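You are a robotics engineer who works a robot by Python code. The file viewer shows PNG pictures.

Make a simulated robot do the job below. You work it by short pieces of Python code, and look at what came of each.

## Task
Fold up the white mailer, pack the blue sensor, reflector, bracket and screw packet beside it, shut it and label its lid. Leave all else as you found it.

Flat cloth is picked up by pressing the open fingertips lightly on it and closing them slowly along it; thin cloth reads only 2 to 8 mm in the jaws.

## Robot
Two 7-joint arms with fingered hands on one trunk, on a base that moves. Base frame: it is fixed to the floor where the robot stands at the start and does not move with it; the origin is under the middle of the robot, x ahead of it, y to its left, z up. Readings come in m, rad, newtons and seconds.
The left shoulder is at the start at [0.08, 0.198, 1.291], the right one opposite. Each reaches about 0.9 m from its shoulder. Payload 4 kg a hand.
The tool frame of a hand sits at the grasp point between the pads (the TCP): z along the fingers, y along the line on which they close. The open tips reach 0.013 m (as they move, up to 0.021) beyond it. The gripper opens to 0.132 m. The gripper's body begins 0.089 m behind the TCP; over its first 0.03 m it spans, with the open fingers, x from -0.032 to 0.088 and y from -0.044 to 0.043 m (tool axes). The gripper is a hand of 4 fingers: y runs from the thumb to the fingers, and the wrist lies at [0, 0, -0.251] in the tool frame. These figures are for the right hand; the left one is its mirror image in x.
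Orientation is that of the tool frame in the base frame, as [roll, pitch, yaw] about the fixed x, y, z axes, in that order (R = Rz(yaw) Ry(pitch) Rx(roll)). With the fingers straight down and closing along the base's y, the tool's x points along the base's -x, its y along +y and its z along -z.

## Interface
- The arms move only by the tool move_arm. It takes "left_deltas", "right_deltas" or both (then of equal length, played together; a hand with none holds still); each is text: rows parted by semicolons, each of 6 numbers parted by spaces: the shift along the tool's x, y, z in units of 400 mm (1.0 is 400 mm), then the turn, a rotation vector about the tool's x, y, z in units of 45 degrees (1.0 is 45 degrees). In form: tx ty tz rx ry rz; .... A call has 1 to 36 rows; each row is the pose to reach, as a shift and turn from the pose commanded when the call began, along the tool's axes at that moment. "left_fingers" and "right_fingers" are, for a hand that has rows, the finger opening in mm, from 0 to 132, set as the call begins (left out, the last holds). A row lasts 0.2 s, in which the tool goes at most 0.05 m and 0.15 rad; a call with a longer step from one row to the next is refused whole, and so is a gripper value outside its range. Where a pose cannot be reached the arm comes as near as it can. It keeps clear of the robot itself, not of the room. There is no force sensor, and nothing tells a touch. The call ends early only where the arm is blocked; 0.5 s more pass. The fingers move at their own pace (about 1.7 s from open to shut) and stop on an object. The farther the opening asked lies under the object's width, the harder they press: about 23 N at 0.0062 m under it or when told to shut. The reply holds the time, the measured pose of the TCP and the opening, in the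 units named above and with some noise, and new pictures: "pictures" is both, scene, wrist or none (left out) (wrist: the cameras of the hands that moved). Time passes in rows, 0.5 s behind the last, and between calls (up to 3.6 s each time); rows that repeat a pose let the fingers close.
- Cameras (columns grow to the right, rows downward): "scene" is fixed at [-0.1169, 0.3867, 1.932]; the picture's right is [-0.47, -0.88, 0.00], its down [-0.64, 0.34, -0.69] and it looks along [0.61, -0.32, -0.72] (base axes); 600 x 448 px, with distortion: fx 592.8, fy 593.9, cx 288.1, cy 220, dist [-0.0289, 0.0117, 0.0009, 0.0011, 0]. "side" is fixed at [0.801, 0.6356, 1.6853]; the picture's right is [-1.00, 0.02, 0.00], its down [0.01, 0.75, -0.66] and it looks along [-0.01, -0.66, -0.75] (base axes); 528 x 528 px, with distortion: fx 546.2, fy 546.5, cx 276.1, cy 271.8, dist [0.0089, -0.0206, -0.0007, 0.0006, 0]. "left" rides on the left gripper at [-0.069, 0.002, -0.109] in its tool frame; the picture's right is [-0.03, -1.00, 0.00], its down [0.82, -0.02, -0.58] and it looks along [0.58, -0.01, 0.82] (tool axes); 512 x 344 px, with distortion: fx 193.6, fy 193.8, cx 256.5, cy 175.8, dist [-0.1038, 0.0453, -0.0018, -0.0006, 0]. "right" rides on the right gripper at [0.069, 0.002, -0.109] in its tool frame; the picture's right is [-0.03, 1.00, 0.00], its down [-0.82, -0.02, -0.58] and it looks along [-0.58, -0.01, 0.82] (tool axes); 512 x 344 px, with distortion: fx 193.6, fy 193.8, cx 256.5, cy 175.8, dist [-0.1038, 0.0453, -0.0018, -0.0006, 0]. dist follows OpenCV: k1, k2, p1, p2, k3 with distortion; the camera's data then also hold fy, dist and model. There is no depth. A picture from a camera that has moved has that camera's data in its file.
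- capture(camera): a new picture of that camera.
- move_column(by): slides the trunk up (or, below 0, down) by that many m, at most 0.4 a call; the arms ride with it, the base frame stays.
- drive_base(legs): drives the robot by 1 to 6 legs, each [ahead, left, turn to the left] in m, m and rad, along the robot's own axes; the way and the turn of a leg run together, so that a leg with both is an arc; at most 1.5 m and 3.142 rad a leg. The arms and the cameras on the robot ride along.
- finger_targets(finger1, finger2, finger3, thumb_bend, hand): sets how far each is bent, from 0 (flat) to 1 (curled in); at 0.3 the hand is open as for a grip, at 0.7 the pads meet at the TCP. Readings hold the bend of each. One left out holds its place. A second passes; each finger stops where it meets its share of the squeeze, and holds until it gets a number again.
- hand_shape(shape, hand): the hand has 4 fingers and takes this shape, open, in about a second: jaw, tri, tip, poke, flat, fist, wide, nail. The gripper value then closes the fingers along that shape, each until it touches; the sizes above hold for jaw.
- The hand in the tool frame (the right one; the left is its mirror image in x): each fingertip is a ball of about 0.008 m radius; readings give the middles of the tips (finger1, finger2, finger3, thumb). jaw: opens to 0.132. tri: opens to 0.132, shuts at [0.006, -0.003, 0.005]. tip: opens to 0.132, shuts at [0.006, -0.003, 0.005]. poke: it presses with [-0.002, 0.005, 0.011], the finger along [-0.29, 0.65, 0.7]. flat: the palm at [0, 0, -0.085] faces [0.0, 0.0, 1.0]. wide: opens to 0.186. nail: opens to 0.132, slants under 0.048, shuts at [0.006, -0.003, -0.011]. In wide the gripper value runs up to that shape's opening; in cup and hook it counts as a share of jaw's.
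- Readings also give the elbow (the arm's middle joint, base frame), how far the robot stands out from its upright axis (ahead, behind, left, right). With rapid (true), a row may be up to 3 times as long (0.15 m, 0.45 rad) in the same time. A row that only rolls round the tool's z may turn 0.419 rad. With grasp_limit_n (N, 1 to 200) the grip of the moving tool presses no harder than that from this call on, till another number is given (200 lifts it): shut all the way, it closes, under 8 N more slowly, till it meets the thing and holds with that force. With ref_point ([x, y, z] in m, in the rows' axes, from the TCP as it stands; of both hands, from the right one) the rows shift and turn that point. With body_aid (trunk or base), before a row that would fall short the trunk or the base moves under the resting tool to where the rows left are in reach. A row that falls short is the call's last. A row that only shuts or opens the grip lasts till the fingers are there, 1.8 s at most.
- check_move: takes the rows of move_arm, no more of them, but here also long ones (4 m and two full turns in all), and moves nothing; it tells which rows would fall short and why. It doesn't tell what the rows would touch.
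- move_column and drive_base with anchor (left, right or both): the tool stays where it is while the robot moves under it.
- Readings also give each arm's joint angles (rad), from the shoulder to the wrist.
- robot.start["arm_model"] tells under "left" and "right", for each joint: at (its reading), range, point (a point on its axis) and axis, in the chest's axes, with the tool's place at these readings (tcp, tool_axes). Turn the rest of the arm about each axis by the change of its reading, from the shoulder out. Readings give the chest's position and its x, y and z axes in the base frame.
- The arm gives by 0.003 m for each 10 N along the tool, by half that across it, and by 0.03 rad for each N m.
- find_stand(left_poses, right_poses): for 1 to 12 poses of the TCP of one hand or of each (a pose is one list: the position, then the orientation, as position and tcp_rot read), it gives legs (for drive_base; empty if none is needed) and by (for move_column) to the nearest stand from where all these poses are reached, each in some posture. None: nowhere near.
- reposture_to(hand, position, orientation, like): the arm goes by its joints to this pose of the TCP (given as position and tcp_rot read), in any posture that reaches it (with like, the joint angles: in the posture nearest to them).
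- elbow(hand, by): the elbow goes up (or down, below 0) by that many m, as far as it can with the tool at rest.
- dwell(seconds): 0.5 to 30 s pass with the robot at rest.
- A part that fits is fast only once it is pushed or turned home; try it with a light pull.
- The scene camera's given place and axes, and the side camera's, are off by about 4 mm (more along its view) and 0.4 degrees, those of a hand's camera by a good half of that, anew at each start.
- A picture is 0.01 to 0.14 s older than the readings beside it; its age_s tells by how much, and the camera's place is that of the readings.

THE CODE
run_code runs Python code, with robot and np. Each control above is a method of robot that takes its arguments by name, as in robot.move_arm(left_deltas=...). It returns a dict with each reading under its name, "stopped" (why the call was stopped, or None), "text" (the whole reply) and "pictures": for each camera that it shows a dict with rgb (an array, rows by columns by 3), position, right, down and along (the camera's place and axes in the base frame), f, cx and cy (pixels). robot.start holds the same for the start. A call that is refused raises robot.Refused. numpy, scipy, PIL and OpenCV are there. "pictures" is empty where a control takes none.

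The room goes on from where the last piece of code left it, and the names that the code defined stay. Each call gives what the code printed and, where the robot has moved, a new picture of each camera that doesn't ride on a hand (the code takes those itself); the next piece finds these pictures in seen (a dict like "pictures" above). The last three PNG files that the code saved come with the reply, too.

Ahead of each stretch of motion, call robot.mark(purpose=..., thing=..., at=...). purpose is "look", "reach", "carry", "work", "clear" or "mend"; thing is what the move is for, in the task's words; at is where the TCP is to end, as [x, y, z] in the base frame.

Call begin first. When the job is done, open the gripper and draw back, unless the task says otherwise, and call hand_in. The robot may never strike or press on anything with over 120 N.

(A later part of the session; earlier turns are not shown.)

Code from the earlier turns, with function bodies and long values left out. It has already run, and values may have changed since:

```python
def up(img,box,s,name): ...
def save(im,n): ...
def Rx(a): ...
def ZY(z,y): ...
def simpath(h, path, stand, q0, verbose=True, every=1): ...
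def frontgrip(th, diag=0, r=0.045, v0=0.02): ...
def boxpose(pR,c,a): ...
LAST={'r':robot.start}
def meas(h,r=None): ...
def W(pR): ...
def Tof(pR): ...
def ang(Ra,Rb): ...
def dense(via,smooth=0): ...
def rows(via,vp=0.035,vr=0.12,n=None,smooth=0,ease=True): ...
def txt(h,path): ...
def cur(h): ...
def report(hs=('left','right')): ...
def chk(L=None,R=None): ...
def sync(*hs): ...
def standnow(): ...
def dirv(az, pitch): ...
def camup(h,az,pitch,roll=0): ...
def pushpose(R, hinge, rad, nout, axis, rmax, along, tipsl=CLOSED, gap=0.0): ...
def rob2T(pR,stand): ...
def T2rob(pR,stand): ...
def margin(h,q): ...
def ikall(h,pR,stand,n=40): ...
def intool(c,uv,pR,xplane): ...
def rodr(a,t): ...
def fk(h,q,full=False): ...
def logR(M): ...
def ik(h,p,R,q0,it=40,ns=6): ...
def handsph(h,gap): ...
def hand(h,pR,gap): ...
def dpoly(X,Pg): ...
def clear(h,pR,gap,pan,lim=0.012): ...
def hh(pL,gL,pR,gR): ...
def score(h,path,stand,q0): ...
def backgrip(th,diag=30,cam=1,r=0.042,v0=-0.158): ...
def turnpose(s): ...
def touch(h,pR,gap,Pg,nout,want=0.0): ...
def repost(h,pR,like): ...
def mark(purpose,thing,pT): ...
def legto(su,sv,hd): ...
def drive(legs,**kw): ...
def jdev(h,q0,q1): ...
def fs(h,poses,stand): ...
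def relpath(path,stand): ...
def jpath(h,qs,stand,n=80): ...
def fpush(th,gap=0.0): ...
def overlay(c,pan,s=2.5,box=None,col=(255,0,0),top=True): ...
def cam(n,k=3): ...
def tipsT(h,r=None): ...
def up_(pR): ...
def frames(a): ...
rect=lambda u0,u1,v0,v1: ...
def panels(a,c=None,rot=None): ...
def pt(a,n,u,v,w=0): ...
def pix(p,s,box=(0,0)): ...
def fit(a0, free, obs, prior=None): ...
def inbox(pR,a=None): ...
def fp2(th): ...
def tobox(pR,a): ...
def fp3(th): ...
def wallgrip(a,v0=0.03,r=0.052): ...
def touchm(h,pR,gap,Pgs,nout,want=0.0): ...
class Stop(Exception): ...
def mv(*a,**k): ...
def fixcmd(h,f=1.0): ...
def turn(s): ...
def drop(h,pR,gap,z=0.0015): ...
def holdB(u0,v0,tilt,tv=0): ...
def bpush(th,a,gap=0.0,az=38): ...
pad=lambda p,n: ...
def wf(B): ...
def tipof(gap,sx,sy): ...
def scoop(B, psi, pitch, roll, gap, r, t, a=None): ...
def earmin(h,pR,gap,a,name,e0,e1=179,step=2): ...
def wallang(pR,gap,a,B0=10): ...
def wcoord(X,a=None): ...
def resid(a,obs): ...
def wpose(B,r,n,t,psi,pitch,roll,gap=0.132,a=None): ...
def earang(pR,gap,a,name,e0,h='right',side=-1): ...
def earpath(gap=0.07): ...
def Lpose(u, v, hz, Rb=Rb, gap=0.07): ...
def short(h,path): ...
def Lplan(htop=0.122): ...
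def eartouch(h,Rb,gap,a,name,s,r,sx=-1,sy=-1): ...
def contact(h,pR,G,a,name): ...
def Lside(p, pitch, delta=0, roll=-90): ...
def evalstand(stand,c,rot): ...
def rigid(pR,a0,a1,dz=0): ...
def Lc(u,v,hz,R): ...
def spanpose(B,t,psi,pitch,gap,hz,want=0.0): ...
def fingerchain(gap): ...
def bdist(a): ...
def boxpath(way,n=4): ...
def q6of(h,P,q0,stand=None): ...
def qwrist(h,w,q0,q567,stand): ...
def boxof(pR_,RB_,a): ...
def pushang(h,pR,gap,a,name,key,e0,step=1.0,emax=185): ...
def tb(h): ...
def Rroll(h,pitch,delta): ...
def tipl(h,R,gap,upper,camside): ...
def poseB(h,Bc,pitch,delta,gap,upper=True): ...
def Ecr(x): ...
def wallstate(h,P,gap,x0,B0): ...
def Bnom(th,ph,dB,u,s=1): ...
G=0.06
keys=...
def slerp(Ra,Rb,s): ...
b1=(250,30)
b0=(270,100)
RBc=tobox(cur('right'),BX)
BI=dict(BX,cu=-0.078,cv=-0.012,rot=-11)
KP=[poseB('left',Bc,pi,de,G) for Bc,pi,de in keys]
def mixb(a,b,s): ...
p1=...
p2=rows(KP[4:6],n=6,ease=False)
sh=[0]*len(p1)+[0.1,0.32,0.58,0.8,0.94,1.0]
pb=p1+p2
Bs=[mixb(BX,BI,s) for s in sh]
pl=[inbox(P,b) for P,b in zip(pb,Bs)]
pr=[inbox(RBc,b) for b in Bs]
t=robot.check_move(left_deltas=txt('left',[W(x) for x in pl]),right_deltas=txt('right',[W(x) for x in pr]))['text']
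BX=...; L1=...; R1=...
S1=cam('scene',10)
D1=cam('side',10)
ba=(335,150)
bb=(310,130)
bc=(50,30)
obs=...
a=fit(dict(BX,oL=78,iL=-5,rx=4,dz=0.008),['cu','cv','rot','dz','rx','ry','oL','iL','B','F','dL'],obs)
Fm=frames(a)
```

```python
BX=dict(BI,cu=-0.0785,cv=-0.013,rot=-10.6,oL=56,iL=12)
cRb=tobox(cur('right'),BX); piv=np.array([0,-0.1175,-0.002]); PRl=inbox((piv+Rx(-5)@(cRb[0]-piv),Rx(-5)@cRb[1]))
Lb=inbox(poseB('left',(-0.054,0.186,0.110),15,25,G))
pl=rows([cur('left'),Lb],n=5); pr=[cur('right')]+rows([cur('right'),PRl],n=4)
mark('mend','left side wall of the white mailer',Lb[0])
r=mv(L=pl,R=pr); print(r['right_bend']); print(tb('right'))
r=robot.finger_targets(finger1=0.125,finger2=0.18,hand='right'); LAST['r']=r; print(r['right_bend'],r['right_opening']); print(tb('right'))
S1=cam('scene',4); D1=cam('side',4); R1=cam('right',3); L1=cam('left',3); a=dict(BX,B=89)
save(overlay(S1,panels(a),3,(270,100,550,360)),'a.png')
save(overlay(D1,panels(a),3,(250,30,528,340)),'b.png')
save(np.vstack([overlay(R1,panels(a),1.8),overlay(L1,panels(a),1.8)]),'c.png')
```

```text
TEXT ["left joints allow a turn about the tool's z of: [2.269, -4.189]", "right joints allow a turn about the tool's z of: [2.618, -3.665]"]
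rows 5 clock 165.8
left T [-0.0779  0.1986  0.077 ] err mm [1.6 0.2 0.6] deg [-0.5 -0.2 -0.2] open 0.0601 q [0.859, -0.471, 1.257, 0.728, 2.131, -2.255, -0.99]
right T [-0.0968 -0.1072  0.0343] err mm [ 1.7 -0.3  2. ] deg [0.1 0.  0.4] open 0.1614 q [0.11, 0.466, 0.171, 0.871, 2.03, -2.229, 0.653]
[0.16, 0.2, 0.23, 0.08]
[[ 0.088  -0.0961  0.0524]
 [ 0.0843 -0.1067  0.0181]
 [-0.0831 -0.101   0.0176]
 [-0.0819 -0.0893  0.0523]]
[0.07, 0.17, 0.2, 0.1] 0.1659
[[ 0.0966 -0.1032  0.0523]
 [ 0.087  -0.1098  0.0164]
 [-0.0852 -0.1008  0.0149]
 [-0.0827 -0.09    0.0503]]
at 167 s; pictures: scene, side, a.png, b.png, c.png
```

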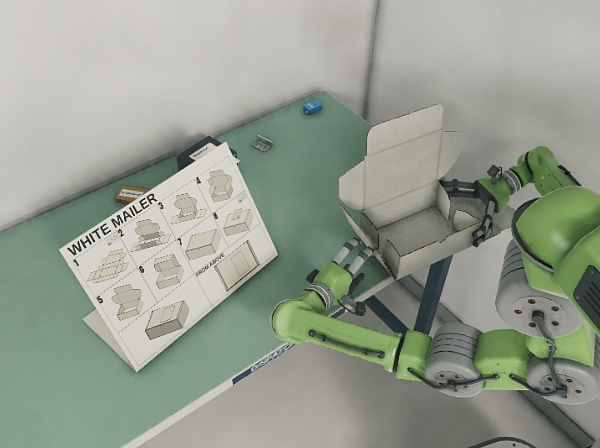

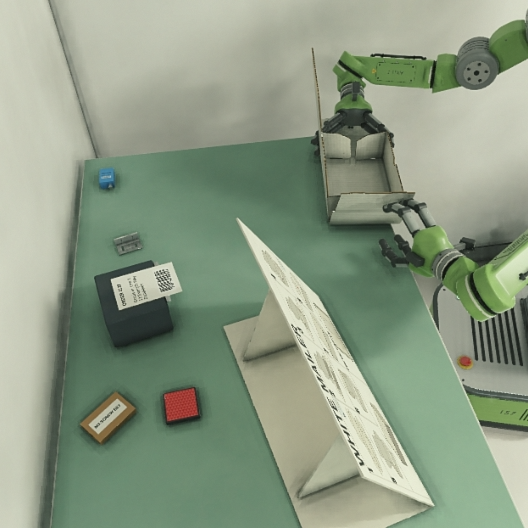

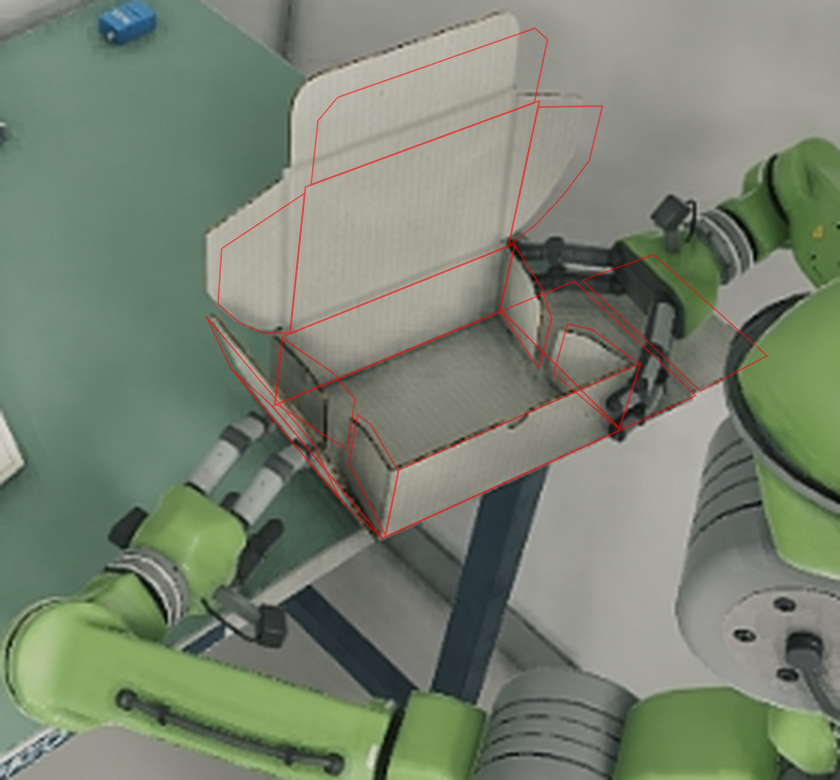

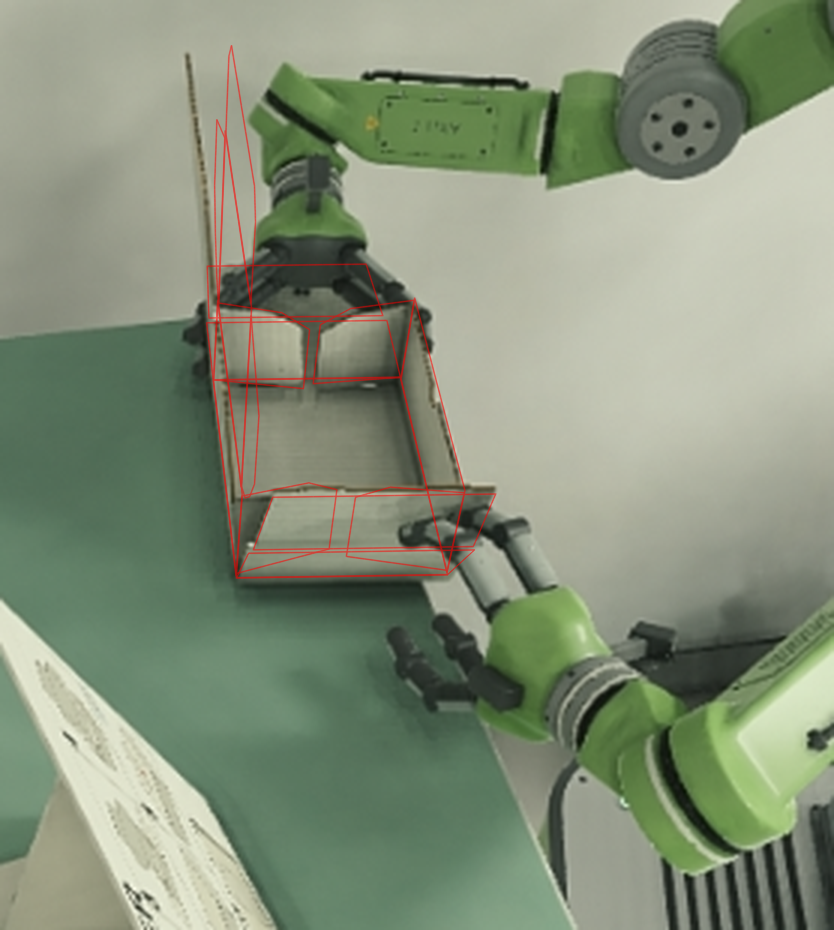

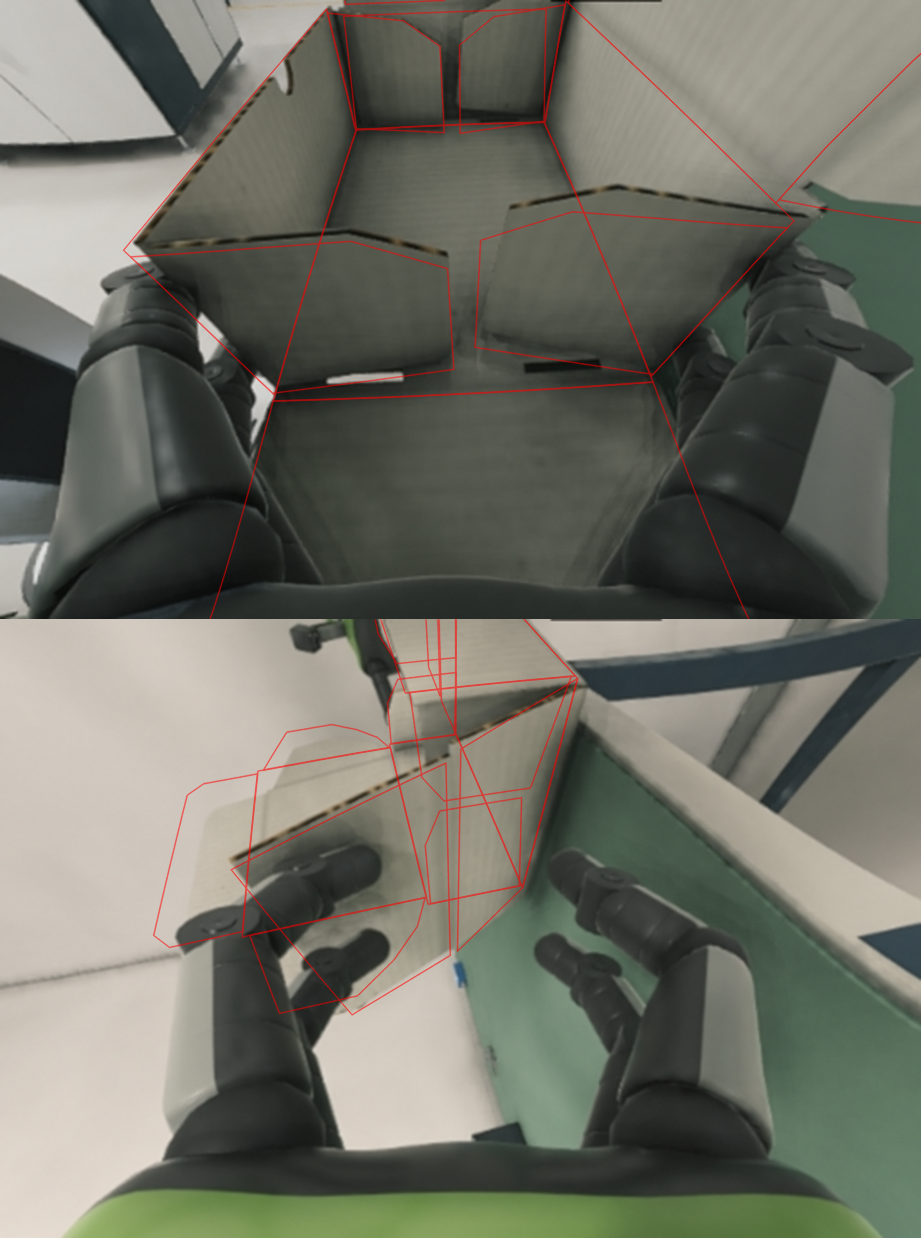

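```python
BX.update(cv=-0.012)
pl=rows([cur('left')]+[inbox(P) for P in KP[5:7]],vp=0.018,smooth=2); print(len(pl))
mark('work','left side wall of the white mailer',pl[-1][0])
r=mv(L=pl); print(r['right_bend'],r['left_bend']); print(tb('left'))
S1=cam('scene',4); D1=cam('side',4); R1=cam('right',3); L1=cam('left',3); a=dict(BX,B=84,oL=79,iL=47,eBL=98,eFL=98)
save(overlay(S1,panels(a),3,(270,100,550,360)),'a.png')
save(overlay(D1,panels(a),3,(250,30,528,340)),'b.png')
save(np.vstack([overlay(R1,panels(a),1.8),overlay(L1,panels(a),1.8)]),'c.png')
```

```text
6
TEXT ["left joints allow a turn about the tool's z of: [2.269, -0.349]"]
rows 6 clock 168.4
left T [-0.0883  0.1368  0.0904] err mm [ 2.5  1.1 -0.2] deg [-0.1 -0.2  0.2] open 0.0596 q [0.674, -0.663, 1.365, 0.974, 1.888, -2.082, -0.977]
[0.08, 0.17, 0.2, 0.09] [0.52, 0.52, 0.52, 0.52]
[[-0.052   0.1184  0.1206]
 [-0.0182  0.1309  0.1259]
 [-0.0183  0.1622  0.056 ]
 [-0.0518  0.1505  0.0512]]
at 168 s; pictures: scene, side, a.png, b.png, c.png
```

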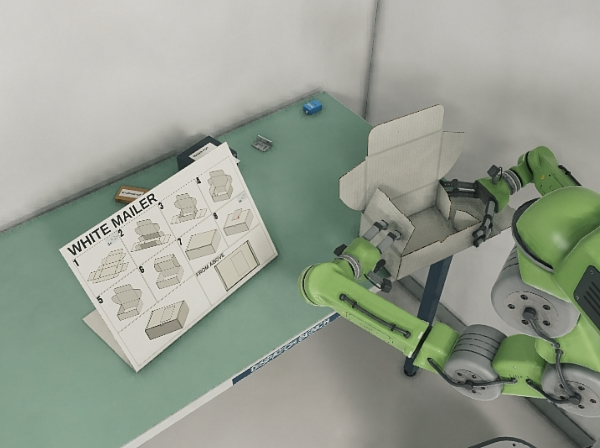

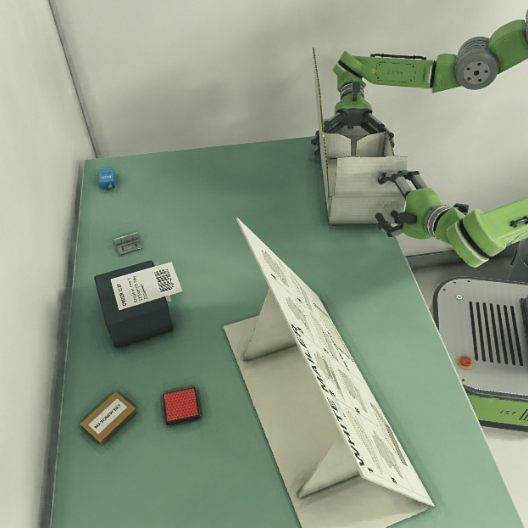

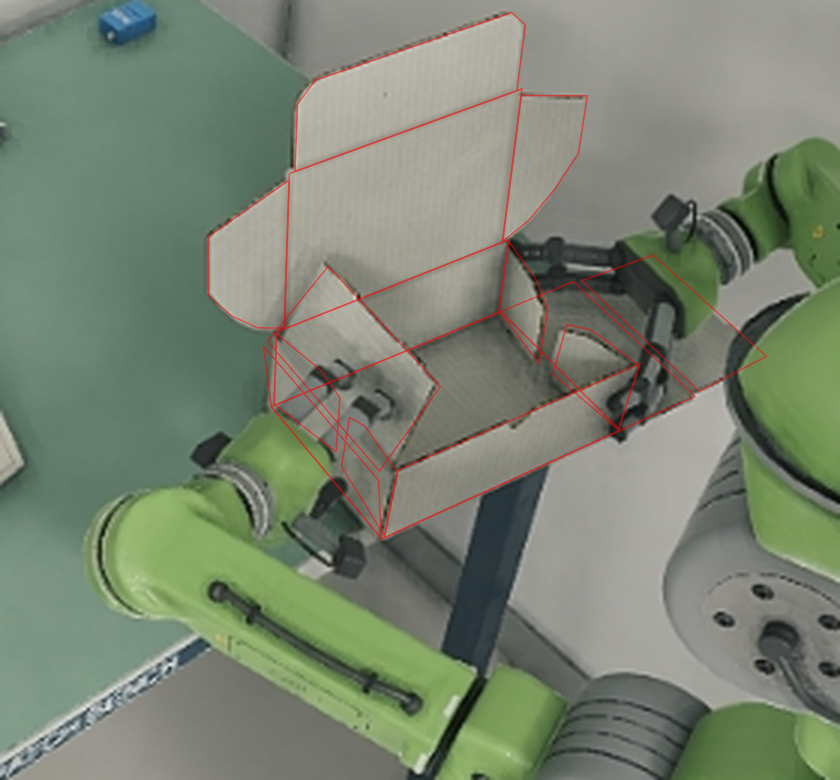

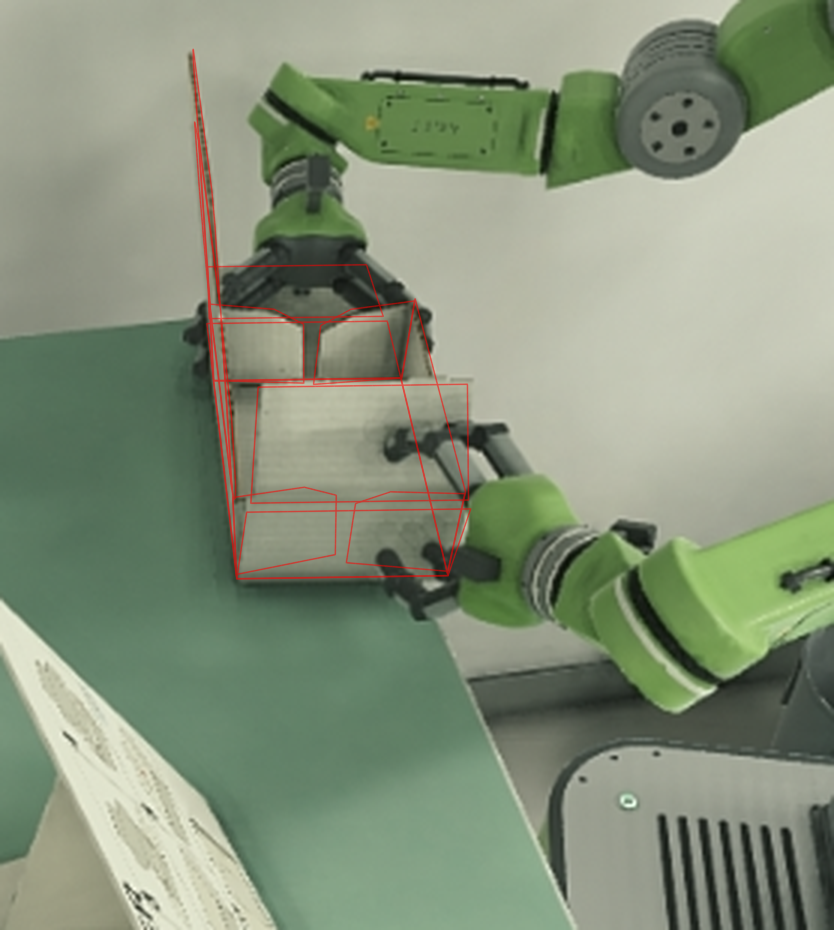

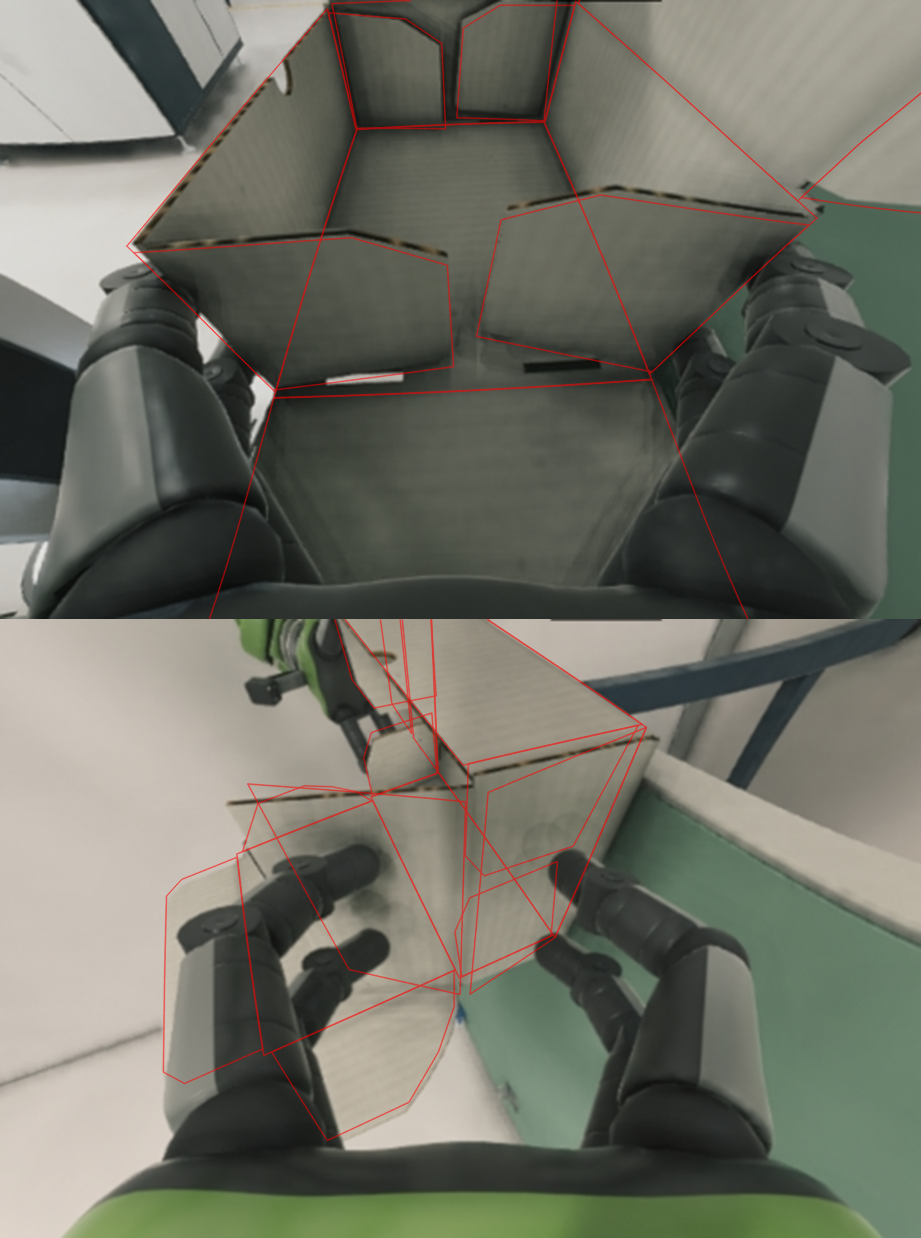

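```python
obs=[(L1,pix((229,803-619),1.8),'iL',(-0.071,0.282)),(L1,pix((470,786-619),1.8),'iL',(-0.075,0.204)),(L1,pix((472,773-619),1.8),'oL',(-0.0775,0.197)),(L1,pix((655,737-619),1.8),'oL',(-0.0775,0.1175)),
(S1,pix((328,264),3,b0),'iL',(0.071,0.282)),(S1,pix((437,385),3,b0),'iL',(-0.071,0.282)),(D1,pix((260,382),3,b1),'iL',(0.071,0.282)),(D1,pix((472,379),3,b1),'iL',(-0.071,0.282)),(D1,pix((238,579),3,b1),'oL',(0.0775,0.1175)),(S1,pix((384,538),3,b0),'oL',(-0.0775,0.1175)),
(R1,pix((365,378),1.8),'base',(-0.0405,-0.112)),(R1,pix((562,366),1.8),'base',(0.0405,-0.112)),(R1,pix((135,244),1.8),'F',(-0.156,-0.115)),(R1,pix((823,209),1.8),'B',(0.156,-0.115)),(S1,pix((420,44),3,b0),'tuck',(0.377,0.08),(0.377,-0.08))]
a=fit(dict(a,oL=85,iL=36),['cu','cv','rot','oL','iL','B','F'],obs); print([(x[0],float(x[2])) for x in resid(a,obs)])
BX=a; Fm=frames(a); print('tips on inner',[np.round(Fm['iL'][0].T@(t-Fm['iL'][1]),3) for t in tipsT('left')[:2]],'outer',[np.round(Fm['oL'][0].T@(t-Fm['oL'][1]),3) for t in tipsT('left')[2:]])
print(short('left',rows([cur('left')]+[inbox(P) for P in KP[7:]]+[inbox((np.array([-0.036,0.113,0.038]),Rroll('left',88,2)))],vp=0.018,smooth=2)))
```

```text
{'cu': (-0.0782, 0.0006), 'cv': (-0.0097, 0.0007), 'rot': (-10.3041, 0.2533), 'oL': (84.236, 0.9001), 'iL': (32.9662, 1.766), 'B': (83.6568, 0.6816), 'F': (90.7037, 1.4292)} rms 0.93 max 3.30
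[('iL', 2.5), ('iL', 4.8), ('oL', 2.9), ('oL', 4.2), ('iL', 4.4), ('iL', 2.2), ('iL', 0.8), ('iL', 0.6), ('oL', 1.4), ('oL', 3.6), ('base', 0.4), ('base', 0.7), ('F', 0.9), ('B', 1.7), ('tuck', 1.4)]
tips on inner [array([-0.051,  0.238, -0.009]), array([-0.017,  0.237, -0.022])] outer [array([-0.017,  0.177, -0.037]), array([-0.051,  0.172, -0.026])]
every row is in reach
at 168 s; pictures: scene, side
```

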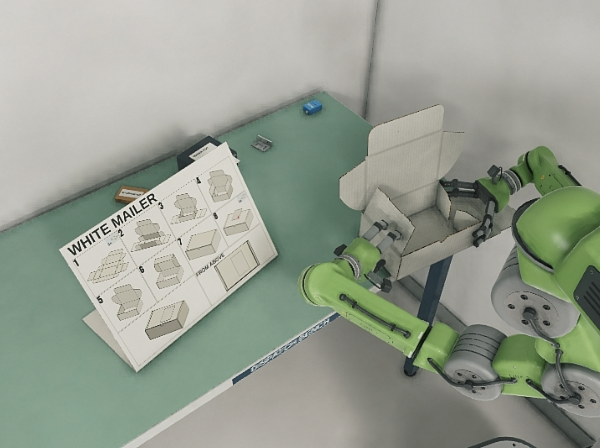

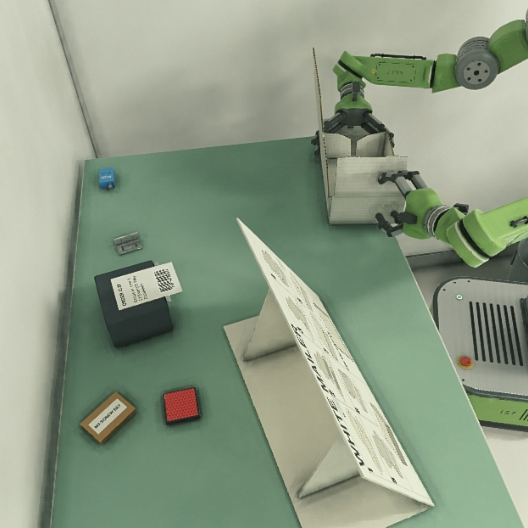

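```python
pl=rows([cur('left'),inbox(KP[7])],n=12); pr=[cur('right')]*12
mark('work','left side wall of the white mailer',pl[-1][0])
r=mv(L=pl,R=pr,rf=150); print(r['right_bend'],r['left_bend'],r['right_shape']); print(tb('left')); print(tb('right'))
S1=cam('scene',4); D1=cam('side',4); R1=cam('right',3); L1=cam('left',3); a=dict(BX,B=90.7,oL=85,iL=72)
save(overlay(S1,panels(a),3,(270,100,550,360)),'a.png')
save(overlay(D1,panels(a),3,(250,30,528,340)),'b.png')
save(np.vstack([overlay(R1,panels(a),1.8),overlay(L1,panels(a),1.8)]),'c.png')
```

```text
TEXT ["left joints allow a turn about the tool's z of: [2.443, 0.0]", "right joints allow a turn about the tool's z of: [2.618, -3.665]"]
rows 12 clock 171.3
left T [-0.0932  0.1126  0.0874] err mm [ 1.8 -0.1  2. ] deg [-0.3 -0.1  0.4] open 0.0601 q [0.529, -0.712, 1.428, 1.07, 1.639, -2.044, -0.925]
right T [-0.0982 -0.109   0.0316] err mm [ 0.3 -2.1 -0.7] deg [ 0.2 -0.1  0.6] open 0.1587 q [0.11, 0.476, 0.159, 0.855, 2.028, -2.229, 0.635]
[0.14, 0.19, 0.24, 0.15] [0.51, 0.52, 0.52, 0.52] wide
[[-0.0522  0.085   0.1125]
 [-0.0175  0.0956  0.1182]
 [-0.018   0.1416  0.057 ]
 [-0.0523  0.133   0.0512]]
[[ 0.0889 -0.1032  0.0498]
 [ 0.0842 -0.1123  0.015 ]
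 [-0.0834 -0.104   0.0149]
 [-0.0835 -0.0927  0.0492]]
at 171 s; pictures: scene, side, a.png, b.png, c.png
```

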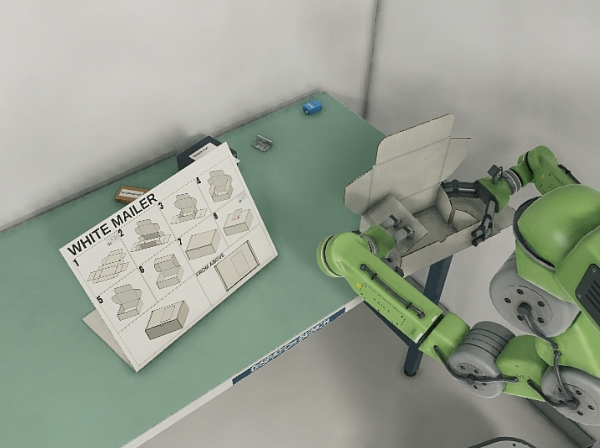

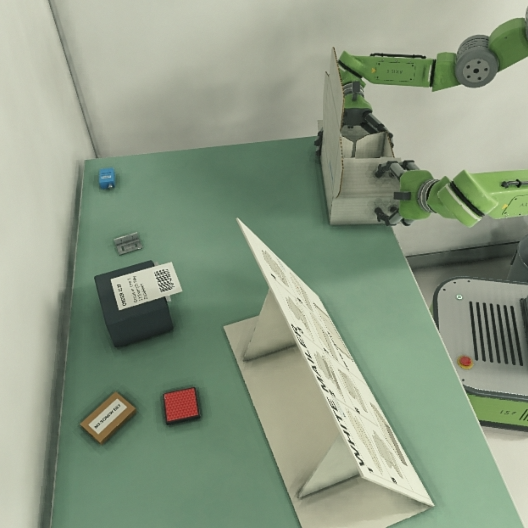

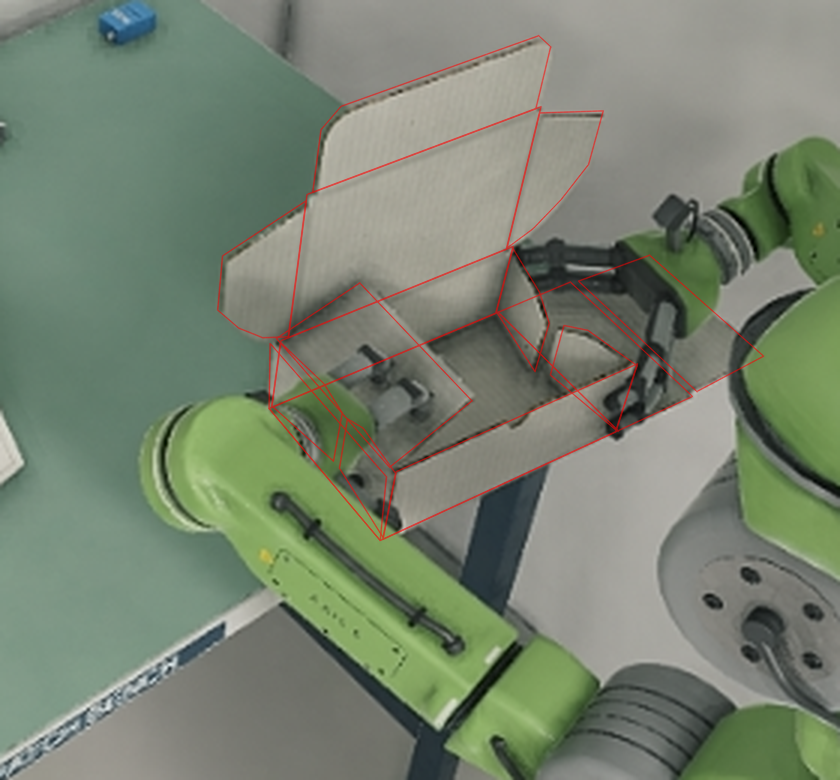

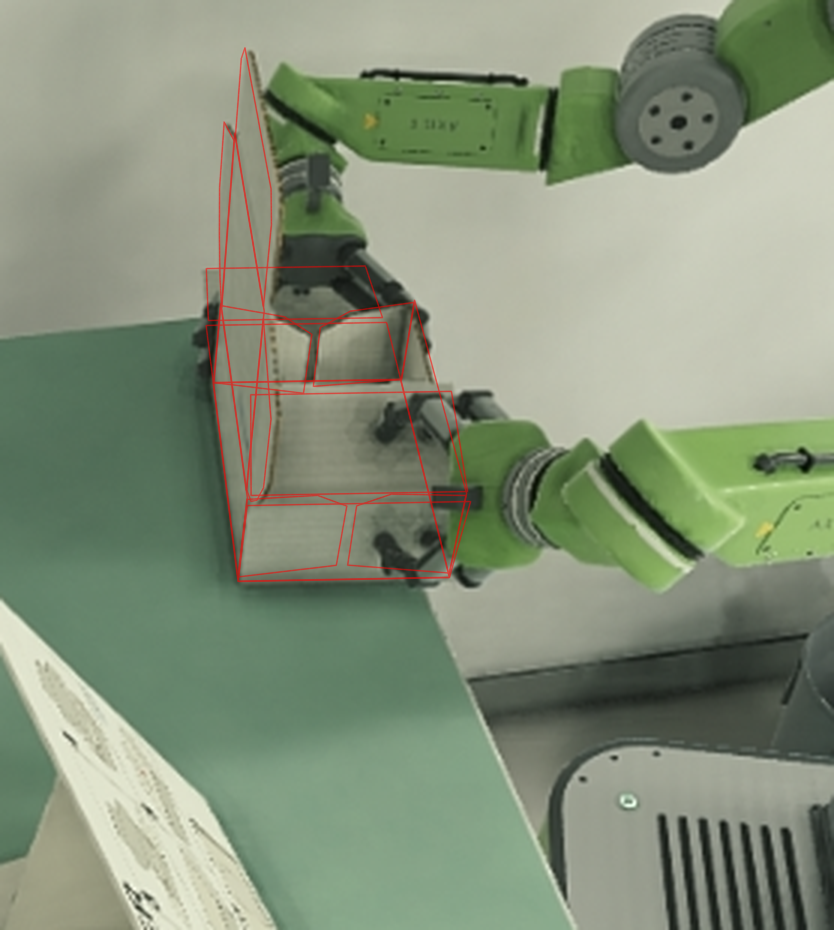

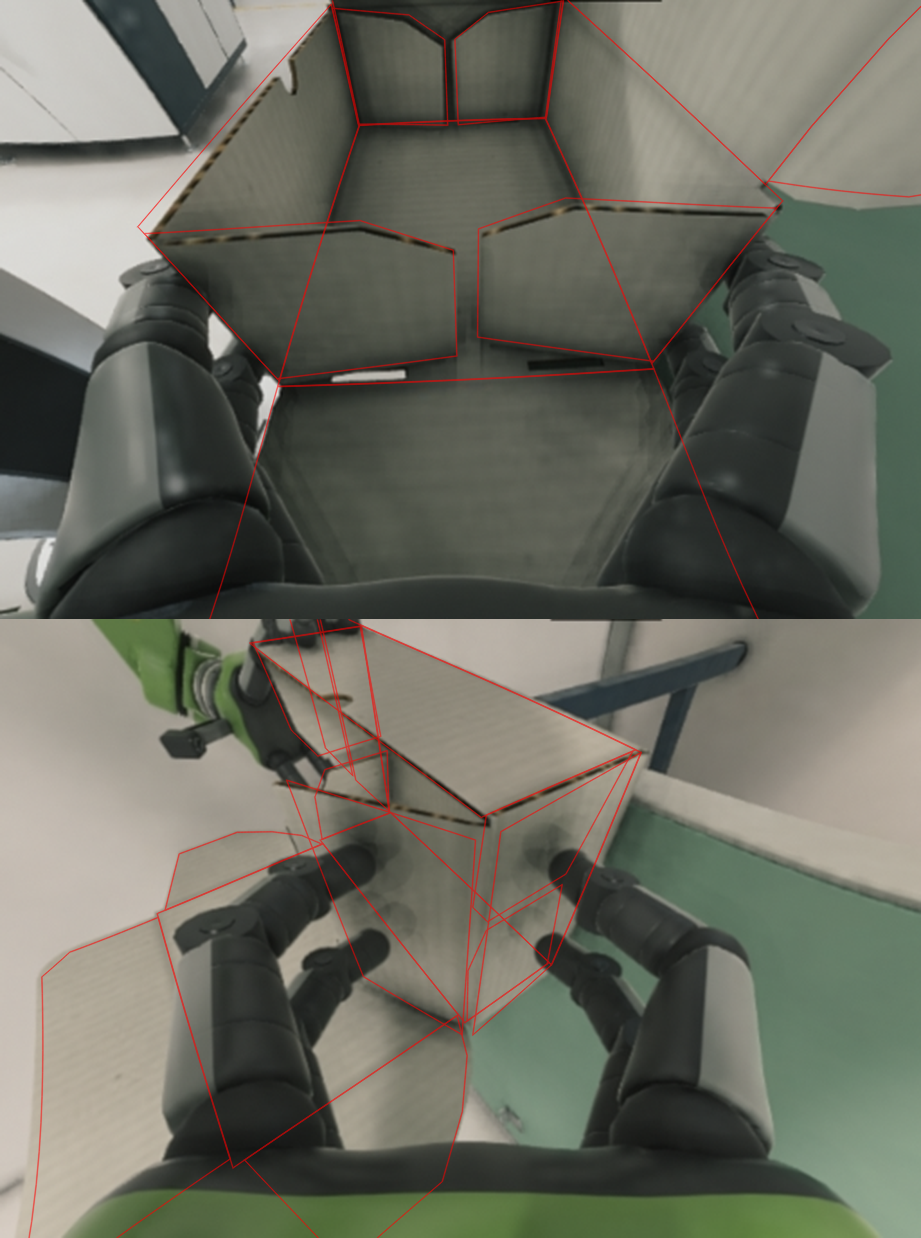

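```python
BX=dict(a,cv=-0.0115)
pl=rows([cur('left')]+[inbox(P) for P in KP[8:]],vp=0.015,vr=0.1,smooth=2); print(len(pl))
mark('work','left side wall of the white mailer',pl[-1][0])
r=mv(L=pl); print(r['right_bend'],r['left_bend']); print(tb('left')); print(tb('right'))
S1=cam('scene',4); D1=cam('side',4); R1=cam('right',3); L1=cam('left',3); a=dict(BX,B=91,oL=88,iL=116)
save(overlay(S1,panels(a),3,(270,100,550,360)),'a.png')
save(overlay(D1,panels(a),3,(250,30,528,340)),'b.png')
save(np.vstack([overlay(R1,panels(a),1.8),overlay(L1,panels(a),1.8)]),'c.png')
```

```text
9
TEXT ["left joints allow a turn about the tool's z of: [2.967, -3.665]"]
rows 9 clock 173.6
left T [-0.0961  0.0892  0.064 ] err mm [1.3 1.2 1.9] deg [-0.  -0.1 -0.1] open 0.0593 q [0.11, -0.548, 1.524, 0.983, 1.133, -2.29, -0.567]
[0.14, 0.19, 0.24, 0.14] [0.52, 0.52, 0.52, 0.52]
[[-0.0526  0.0572  0.0687]
 [-0.0168  0.0589  0.0725]
 [-0.0172  0.1318  0.0492]
 [-0.0529  0.1305  0.0466]]
[[ 0.0886 -0.1016  0.0499]
 [ 0.0833 -0.1098  0.0159]
 [-0.0828 -0.1017  0.0132]
 [-0.0823 -0.0903  0.0495]]
at 174 s; pictures: scene, side, a.png, b.png, c.png
```

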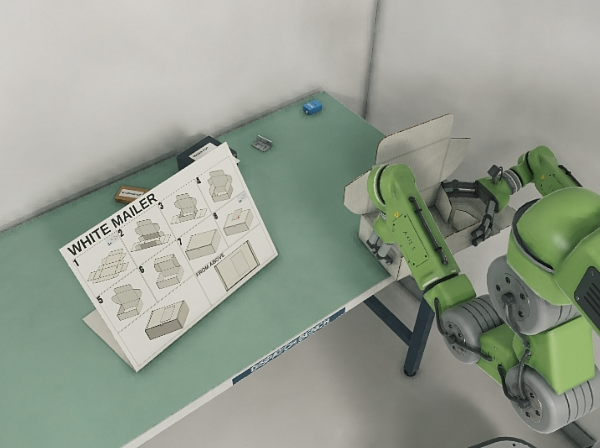

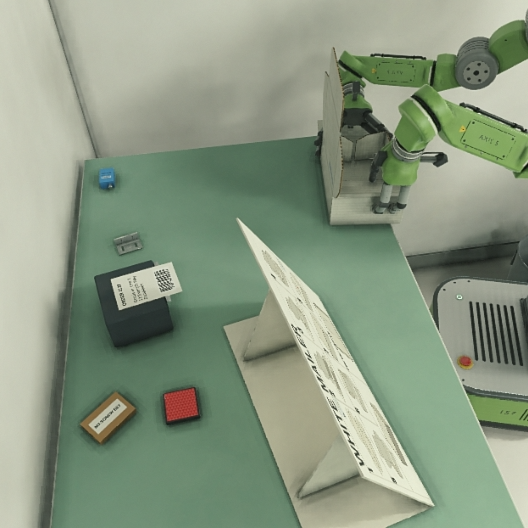

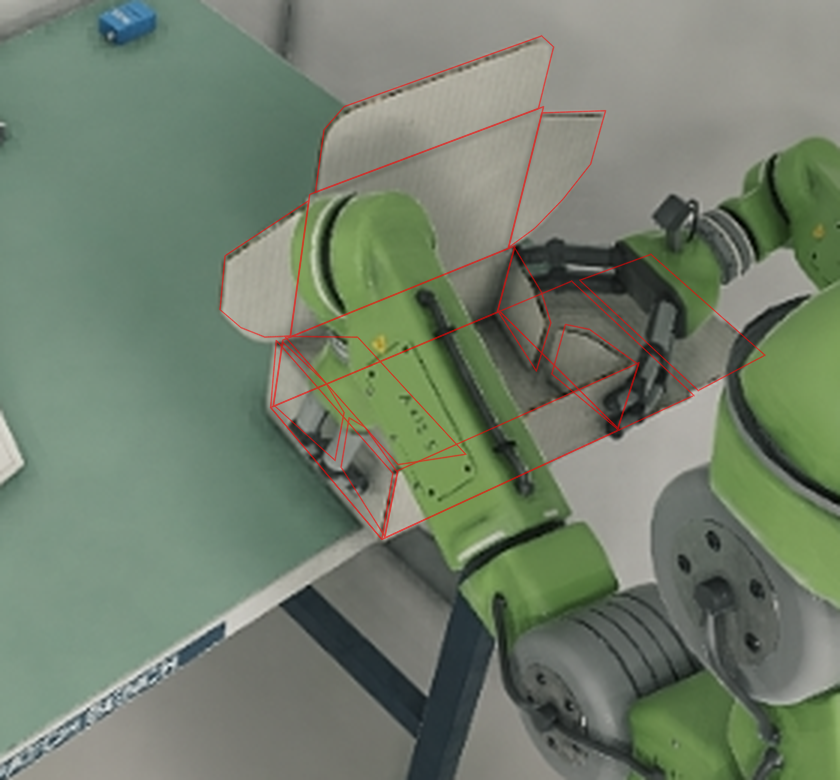

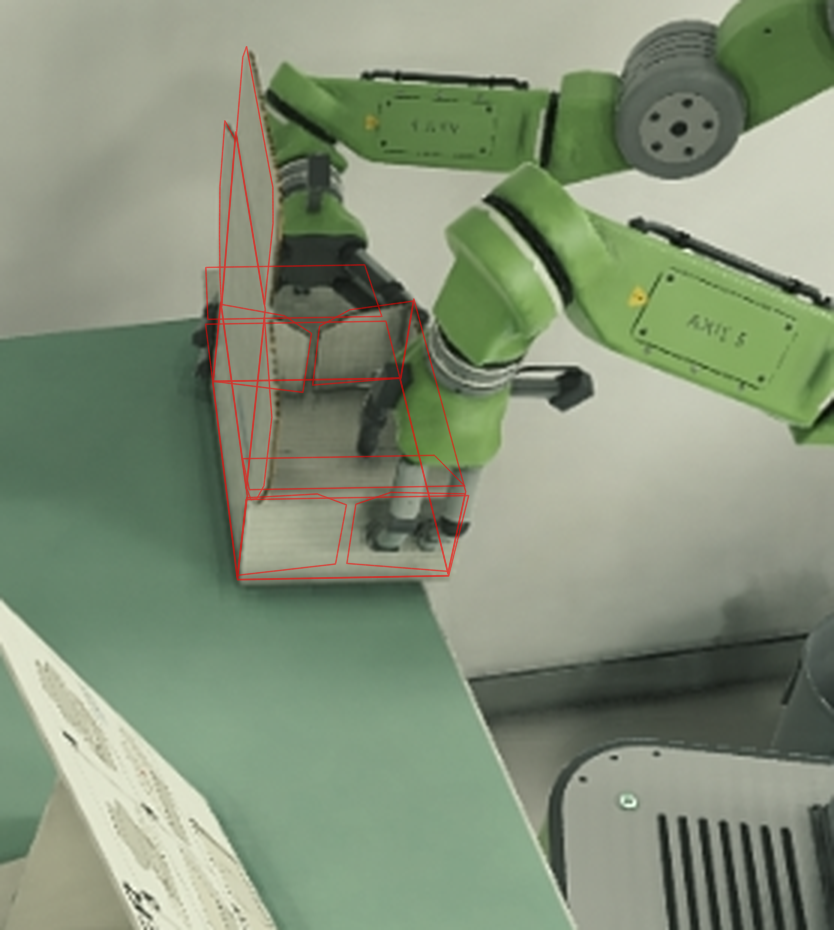

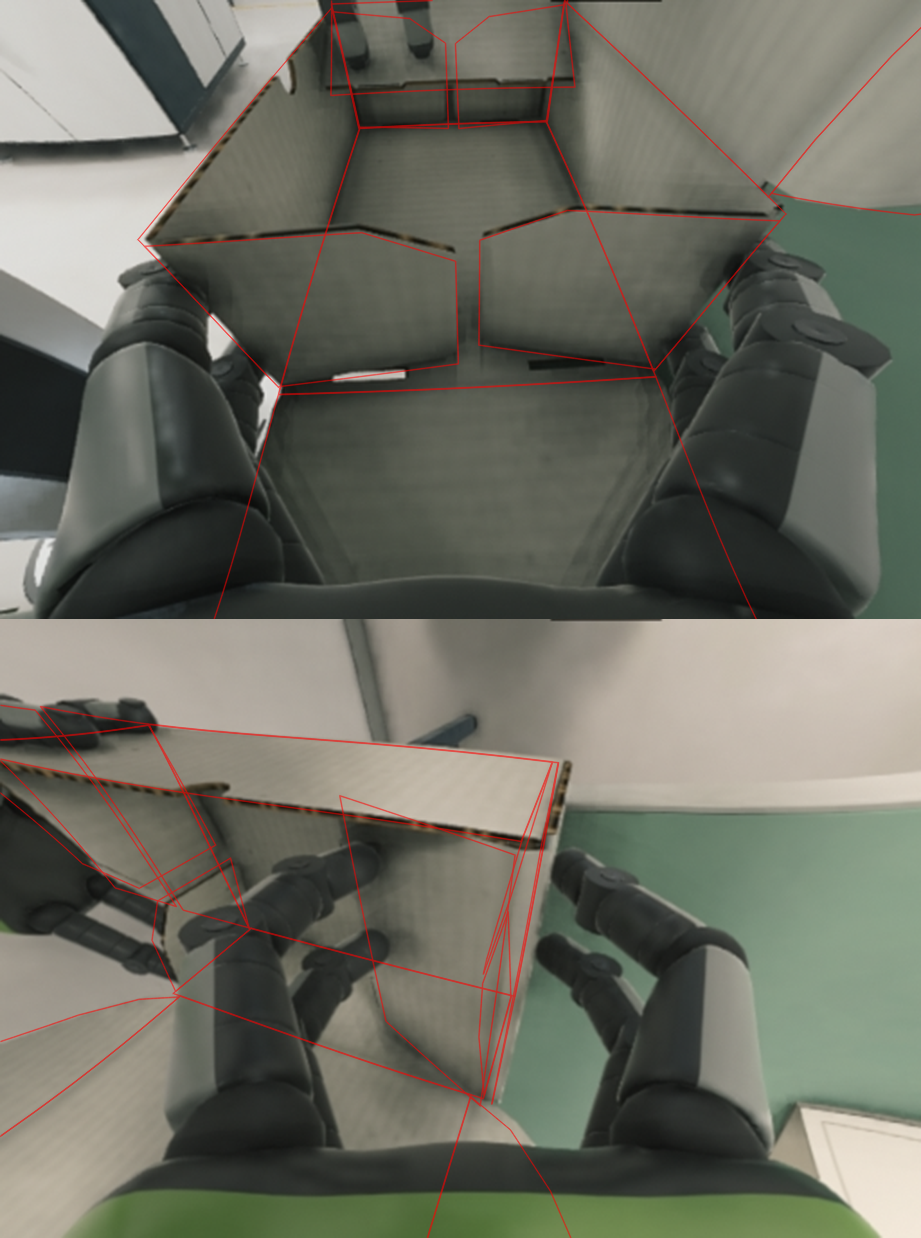

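```python
BX=dict(a,cv=-0.0095)
PE=inbox((np.array([-0.034,0.1145,0.037]),Rroll('left',86,1)))
print(tobox(cur('left'),BX)[0])
pl=rows([cur('left'),PE],n=7,ease=False)+[PE]*6
mark('work','left side wall of the white mailer',PE[0])
r=mv(L=pl,lf=0,grasp_limit_n=200); print(r['right_bend'],r['left_bend']); print(tb('left')); print(tb('right'))
S1=cam('scene',4); D1=cam('side',4); R1=cam('right',3); L1=cam('left',3); a=dict(BX,B=91,oL=90,iL=179)
save(overlay(S1,panels(a),3,(270,100,550,360)),'a.png')
save(overlay(D1,panels(a),3,(250,30,528,340)),'b.png')
save(np.vstack([overlay(R1,{},1.8),overlay(L1,{},1.8)]),'c.png')
```

```text
[-0.0363  0.0926  0.0621]
TEXT ["left joints allow a turn about the tool's z of: [2.793, -3.491]"]
rows 13 clock 176.7
left T [-0.0898  0.1104  0.0356] err mm [ 1.4  1.2 -1.4] deg [0.1 0.  0.3] open 0.0164 q [0.026, -0.422, 1.475, 0.845, 0.965, -2.382, -0.501]
[0.14, 0.19, 0.25, 0.14] [0.71, 0.71, 0.69, 0.65]
[[-0.0508  0.1069  0.0348]
 [-0.015   0.1084  0.0335]
 [-0.0155  0.1269  0.0324]
 [-0.0513  0.1264  0.0311]]
[[ 0.0897 -0.1033  0.0506]
 [ 0.0844 -0.1129  0.016 ]
 [-0.0816 -0.1027  0.0139]
 [-0.0811 -0.0914  0.0502]]
at 177 s; pictures: scene, side, a.png, b.png, c.png
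```

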